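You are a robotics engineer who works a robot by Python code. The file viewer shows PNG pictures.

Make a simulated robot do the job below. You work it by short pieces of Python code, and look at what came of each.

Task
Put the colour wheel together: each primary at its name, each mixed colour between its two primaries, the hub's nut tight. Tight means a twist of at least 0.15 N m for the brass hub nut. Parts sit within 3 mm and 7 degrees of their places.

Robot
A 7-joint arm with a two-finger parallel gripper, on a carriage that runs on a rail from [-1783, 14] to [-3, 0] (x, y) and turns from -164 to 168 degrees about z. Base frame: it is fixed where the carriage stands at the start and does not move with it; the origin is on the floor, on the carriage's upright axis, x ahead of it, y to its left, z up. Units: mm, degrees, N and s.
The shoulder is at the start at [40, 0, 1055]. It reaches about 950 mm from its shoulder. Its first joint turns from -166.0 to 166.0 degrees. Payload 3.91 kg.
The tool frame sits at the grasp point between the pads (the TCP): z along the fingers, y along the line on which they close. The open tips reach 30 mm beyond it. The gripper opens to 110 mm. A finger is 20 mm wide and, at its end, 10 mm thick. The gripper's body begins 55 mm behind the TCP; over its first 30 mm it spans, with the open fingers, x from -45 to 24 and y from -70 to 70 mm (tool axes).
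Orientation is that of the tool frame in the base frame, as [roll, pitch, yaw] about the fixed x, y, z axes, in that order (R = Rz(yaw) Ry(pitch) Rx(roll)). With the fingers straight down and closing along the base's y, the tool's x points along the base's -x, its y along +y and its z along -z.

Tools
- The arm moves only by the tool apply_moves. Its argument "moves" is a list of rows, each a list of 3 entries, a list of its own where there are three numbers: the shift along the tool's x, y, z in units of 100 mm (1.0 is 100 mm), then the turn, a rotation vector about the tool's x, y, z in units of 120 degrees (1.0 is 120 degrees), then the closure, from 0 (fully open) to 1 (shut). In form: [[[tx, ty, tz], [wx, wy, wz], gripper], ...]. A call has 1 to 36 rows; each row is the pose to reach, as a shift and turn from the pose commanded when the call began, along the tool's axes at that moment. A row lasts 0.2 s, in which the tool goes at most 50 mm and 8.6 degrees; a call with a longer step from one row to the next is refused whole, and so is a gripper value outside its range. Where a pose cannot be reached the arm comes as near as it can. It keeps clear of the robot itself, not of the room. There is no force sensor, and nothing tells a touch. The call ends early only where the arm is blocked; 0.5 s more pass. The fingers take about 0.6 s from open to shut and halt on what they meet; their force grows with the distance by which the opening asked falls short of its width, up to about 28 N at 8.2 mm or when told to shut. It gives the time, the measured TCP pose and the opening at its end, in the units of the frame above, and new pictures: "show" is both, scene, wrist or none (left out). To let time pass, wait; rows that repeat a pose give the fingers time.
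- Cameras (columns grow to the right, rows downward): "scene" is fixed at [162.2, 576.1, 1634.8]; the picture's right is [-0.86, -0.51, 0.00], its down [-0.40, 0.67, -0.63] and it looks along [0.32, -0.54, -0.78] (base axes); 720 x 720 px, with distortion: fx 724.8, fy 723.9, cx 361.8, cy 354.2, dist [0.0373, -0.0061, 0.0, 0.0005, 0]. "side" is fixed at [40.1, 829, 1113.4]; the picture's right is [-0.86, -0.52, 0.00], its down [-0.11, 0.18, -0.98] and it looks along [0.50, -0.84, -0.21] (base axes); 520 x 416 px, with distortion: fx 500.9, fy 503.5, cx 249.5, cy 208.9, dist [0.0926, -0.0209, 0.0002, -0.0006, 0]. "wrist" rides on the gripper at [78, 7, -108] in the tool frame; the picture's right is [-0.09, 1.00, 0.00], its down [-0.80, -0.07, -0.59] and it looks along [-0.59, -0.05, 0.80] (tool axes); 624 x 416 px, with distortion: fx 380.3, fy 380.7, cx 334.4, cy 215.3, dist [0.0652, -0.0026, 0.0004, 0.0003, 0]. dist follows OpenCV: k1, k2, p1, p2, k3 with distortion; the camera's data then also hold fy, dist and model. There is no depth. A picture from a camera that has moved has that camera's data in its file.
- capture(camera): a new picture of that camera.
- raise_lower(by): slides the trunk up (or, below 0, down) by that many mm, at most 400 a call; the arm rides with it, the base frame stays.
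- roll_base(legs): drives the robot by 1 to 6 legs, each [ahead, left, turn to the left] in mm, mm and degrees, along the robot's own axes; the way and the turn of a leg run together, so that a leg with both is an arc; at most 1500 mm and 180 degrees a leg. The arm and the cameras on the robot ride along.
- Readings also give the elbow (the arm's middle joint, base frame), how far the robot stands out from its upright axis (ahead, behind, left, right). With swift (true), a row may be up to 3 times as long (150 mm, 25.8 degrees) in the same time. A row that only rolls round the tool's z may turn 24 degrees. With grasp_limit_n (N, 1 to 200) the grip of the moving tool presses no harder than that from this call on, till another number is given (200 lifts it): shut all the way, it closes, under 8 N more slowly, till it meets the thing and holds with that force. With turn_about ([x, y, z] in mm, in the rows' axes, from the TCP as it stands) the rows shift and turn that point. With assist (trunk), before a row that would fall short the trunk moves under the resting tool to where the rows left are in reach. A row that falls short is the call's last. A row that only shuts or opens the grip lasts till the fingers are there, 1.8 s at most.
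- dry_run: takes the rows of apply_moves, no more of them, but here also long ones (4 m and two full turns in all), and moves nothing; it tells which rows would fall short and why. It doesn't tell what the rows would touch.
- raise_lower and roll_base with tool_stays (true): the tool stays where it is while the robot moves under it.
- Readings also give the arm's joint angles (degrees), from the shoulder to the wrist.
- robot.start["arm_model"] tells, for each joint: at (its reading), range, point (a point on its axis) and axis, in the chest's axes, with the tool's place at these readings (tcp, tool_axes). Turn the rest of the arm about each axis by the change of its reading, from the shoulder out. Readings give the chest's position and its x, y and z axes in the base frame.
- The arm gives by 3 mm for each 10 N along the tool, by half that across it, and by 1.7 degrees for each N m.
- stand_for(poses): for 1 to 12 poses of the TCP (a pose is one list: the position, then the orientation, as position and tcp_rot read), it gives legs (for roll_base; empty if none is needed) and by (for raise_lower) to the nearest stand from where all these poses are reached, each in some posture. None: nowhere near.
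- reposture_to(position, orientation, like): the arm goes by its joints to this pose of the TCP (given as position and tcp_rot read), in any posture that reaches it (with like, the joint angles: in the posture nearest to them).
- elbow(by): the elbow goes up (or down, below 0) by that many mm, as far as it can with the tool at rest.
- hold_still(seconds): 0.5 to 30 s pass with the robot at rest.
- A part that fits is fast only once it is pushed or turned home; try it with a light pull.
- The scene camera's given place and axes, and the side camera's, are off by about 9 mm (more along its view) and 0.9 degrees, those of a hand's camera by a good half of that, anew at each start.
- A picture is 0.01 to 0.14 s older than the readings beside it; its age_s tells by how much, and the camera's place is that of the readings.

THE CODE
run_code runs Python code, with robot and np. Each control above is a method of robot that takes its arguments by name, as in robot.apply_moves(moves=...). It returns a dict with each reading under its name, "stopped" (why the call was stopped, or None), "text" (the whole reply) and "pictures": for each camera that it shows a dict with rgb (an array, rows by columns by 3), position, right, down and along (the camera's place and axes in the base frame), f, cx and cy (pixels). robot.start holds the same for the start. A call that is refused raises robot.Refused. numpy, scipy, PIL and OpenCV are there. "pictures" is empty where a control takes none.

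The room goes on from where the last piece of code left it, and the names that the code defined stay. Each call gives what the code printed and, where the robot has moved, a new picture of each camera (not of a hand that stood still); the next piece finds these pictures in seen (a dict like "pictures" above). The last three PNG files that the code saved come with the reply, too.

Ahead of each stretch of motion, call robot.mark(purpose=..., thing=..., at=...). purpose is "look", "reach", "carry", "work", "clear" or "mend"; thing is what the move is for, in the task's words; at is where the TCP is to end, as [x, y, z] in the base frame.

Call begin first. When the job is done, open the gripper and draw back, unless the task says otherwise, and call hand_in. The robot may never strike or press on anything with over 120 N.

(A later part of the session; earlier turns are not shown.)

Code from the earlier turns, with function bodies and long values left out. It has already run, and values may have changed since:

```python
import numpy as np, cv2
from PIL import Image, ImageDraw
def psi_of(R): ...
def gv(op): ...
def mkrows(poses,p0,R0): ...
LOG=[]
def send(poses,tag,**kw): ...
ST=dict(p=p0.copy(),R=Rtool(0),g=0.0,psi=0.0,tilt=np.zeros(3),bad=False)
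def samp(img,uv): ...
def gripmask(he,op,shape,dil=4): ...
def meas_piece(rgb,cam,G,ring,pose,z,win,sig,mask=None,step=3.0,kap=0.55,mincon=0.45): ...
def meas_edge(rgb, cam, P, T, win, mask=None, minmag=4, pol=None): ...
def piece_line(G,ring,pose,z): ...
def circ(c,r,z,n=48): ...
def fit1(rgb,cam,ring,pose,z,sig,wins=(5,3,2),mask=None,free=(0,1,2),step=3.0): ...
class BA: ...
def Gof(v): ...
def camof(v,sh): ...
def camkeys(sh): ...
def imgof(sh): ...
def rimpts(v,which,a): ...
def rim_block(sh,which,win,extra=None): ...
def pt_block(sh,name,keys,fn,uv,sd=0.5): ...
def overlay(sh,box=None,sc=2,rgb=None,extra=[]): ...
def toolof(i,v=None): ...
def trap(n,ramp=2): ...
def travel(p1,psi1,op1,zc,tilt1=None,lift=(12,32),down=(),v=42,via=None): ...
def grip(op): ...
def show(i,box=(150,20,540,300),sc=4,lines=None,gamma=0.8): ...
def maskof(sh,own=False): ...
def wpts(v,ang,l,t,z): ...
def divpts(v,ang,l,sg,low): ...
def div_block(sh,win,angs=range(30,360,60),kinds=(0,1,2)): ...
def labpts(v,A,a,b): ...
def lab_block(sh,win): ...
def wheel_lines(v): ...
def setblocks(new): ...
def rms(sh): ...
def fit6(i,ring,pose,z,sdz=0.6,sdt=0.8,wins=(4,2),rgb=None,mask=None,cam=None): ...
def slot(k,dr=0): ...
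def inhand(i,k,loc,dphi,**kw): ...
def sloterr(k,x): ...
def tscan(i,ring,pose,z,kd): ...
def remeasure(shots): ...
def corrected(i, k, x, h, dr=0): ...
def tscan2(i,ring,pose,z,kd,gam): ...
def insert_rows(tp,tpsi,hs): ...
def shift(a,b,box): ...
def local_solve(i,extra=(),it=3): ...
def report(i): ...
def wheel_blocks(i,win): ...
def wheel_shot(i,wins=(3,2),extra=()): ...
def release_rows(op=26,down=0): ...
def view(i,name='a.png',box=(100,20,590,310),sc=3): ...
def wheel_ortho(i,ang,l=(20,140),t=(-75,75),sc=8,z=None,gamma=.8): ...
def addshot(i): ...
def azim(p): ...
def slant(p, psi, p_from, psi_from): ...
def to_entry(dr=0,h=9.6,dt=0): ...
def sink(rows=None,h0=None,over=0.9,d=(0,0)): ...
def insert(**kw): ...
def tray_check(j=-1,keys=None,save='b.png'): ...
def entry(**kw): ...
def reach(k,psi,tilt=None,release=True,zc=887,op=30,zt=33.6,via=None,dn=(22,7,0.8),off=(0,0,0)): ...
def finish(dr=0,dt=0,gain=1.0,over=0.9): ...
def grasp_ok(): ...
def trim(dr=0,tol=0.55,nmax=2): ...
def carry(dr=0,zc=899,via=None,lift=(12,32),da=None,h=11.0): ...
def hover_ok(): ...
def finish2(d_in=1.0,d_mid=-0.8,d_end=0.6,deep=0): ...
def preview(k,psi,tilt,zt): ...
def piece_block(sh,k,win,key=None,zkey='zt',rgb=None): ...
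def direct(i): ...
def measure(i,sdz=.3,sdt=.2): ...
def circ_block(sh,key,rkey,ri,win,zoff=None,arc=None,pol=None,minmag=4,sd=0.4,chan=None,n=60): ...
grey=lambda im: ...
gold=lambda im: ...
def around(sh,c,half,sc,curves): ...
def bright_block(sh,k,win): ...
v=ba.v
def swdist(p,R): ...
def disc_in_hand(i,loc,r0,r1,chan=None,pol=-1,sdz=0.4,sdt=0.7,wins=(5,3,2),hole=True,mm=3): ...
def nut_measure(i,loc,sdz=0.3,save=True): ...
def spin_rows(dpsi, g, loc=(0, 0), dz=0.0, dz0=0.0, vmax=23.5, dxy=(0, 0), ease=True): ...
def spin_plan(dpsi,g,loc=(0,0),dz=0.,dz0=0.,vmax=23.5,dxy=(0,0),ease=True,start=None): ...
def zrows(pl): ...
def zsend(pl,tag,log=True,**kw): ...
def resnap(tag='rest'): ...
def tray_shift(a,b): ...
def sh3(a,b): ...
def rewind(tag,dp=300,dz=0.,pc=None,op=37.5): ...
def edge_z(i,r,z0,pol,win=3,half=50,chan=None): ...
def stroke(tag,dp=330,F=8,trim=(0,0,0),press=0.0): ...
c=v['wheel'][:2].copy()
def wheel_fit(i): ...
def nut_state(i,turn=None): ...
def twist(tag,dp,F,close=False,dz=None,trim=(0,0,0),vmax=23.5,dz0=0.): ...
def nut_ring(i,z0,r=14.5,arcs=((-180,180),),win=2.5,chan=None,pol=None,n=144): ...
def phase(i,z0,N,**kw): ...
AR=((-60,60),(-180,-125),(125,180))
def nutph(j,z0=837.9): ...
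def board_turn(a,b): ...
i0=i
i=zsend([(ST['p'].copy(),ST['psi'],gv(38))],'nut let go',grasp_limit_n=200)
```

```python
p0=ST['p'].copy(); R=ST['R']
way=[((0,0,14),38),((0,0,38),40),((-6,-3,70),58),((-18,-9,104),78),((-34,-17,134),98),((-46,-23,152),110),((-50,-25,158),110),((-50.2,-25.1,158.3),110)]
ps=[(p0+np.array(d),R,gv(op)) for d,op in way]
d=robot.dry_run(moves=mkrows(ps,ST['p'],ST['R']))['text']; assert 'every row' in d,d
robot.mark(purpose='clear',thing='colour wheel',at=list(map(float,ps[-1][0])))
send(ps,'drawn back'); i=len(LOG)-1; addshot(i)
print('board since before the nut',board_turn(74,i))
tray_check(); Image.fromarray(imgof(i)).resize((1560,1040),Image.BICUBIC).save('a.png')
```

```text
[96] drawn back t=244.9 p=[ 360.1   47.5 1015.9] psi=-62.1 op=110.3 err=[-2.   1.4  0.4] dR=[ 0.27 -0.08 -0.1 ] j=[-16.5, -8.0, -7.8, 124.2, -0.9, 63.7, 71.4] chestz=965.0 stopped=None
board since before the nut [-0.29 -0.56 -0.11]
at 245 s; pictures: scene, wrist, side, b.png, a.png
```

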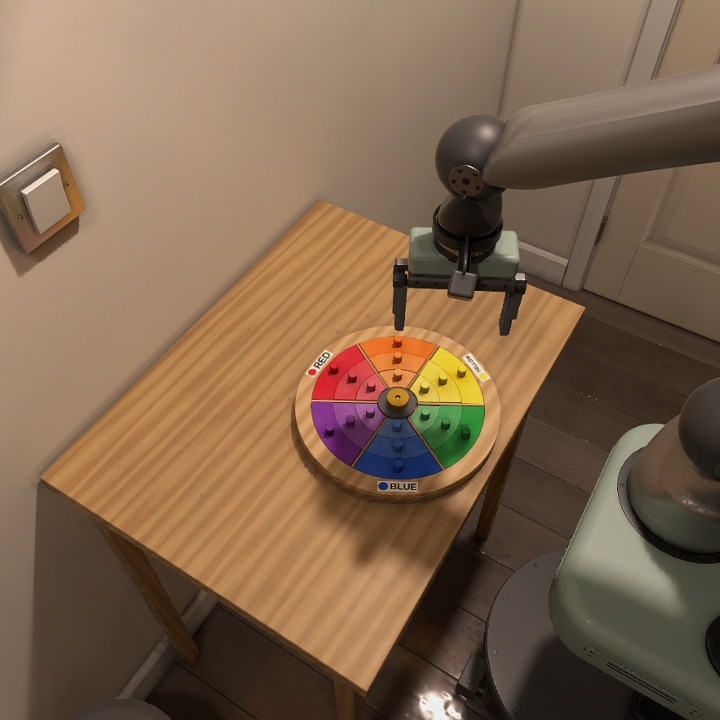

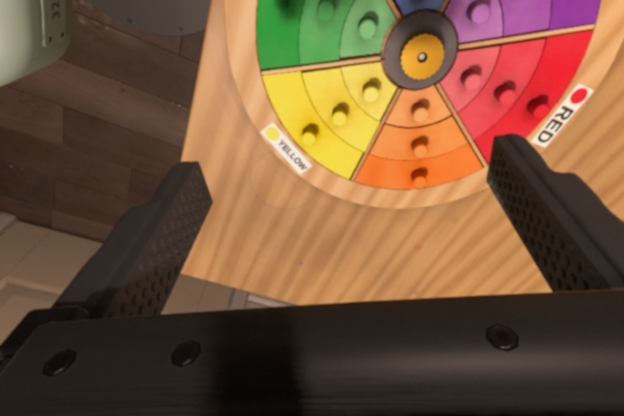

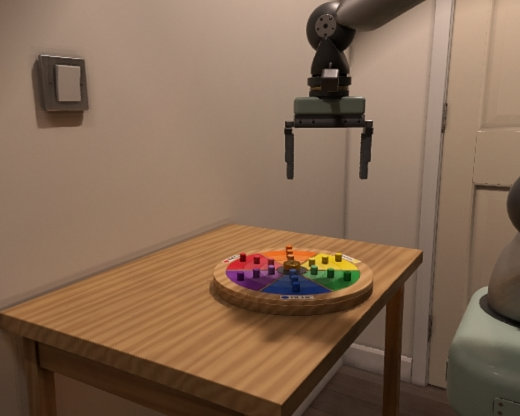

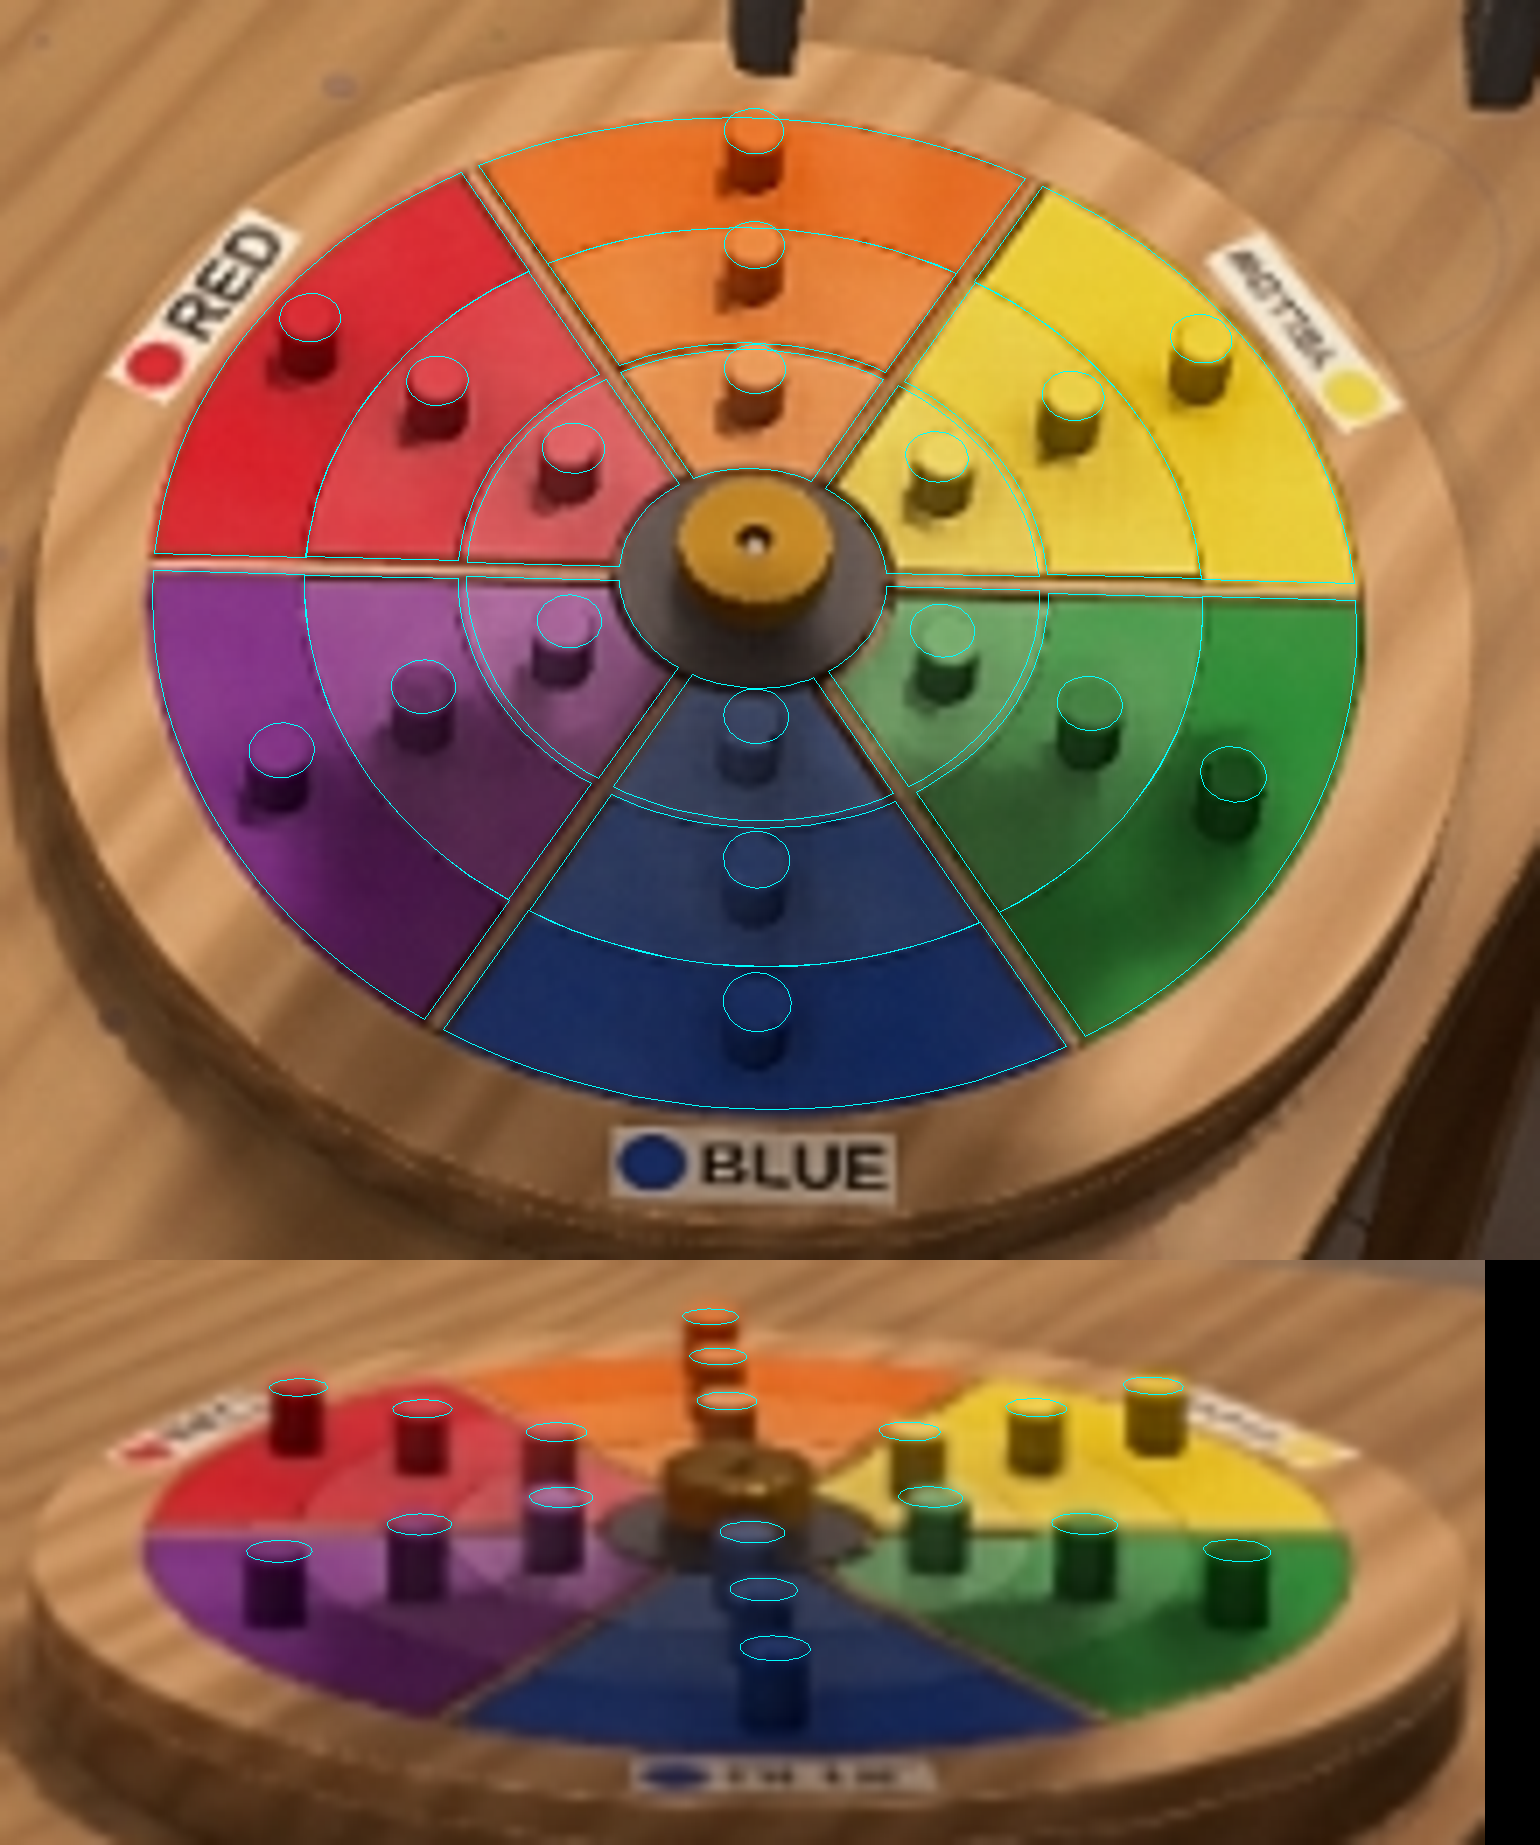

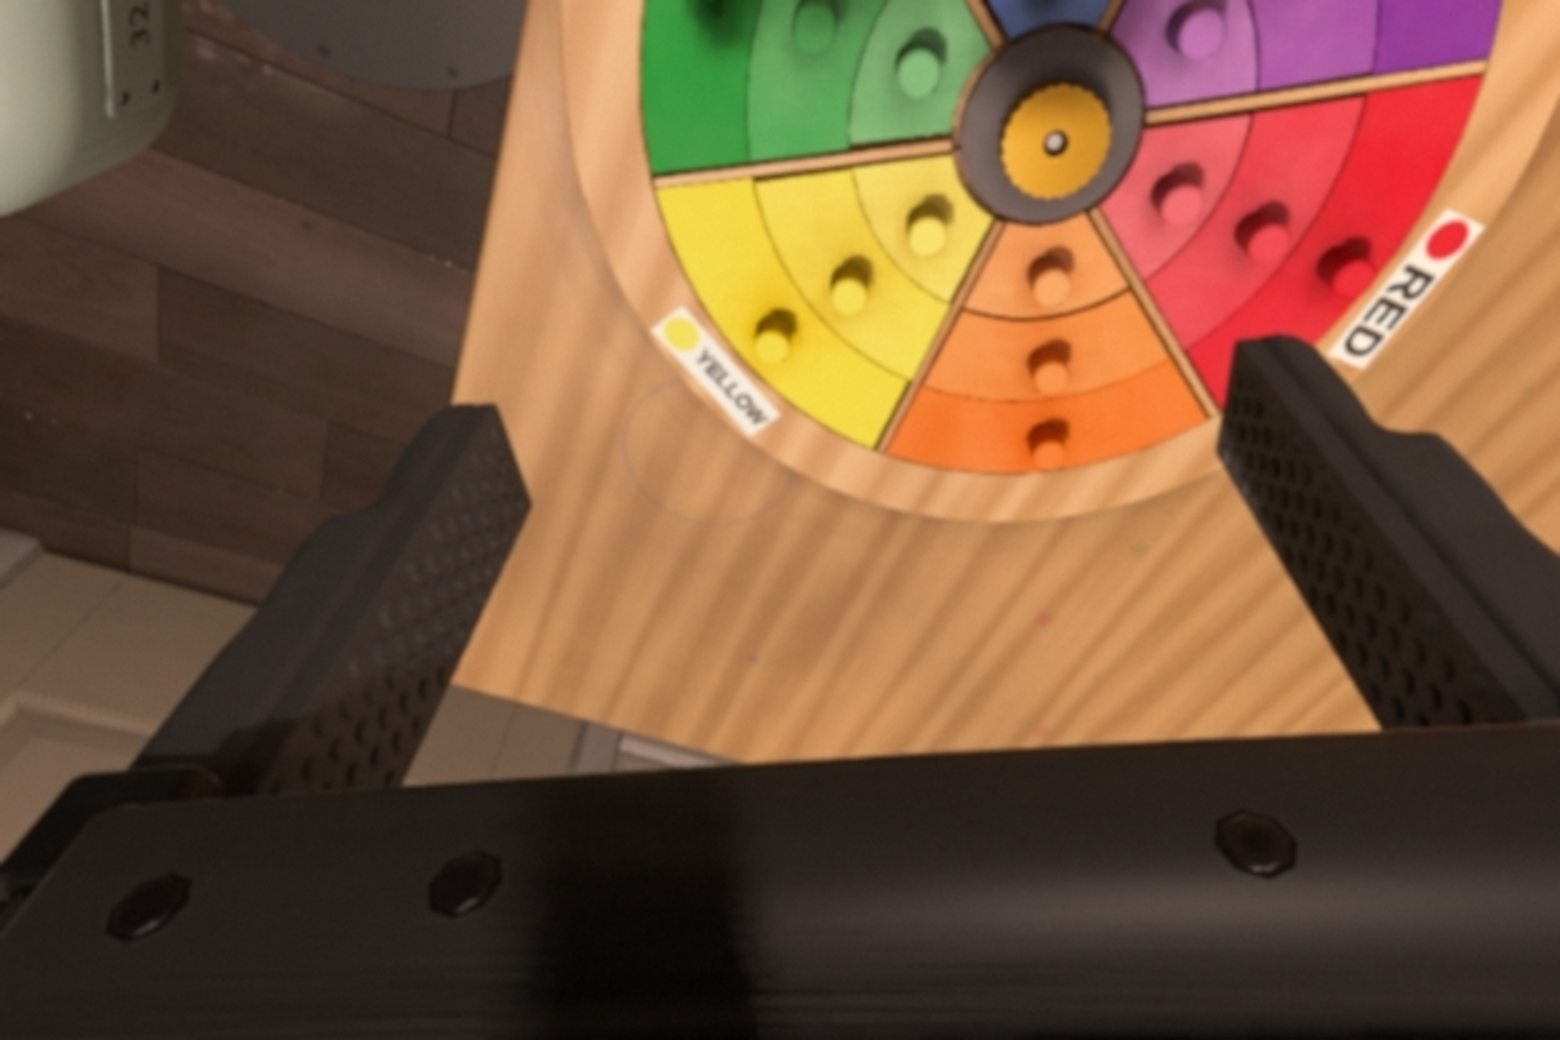

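Request:
hand_in()

```text
Handed in.
```

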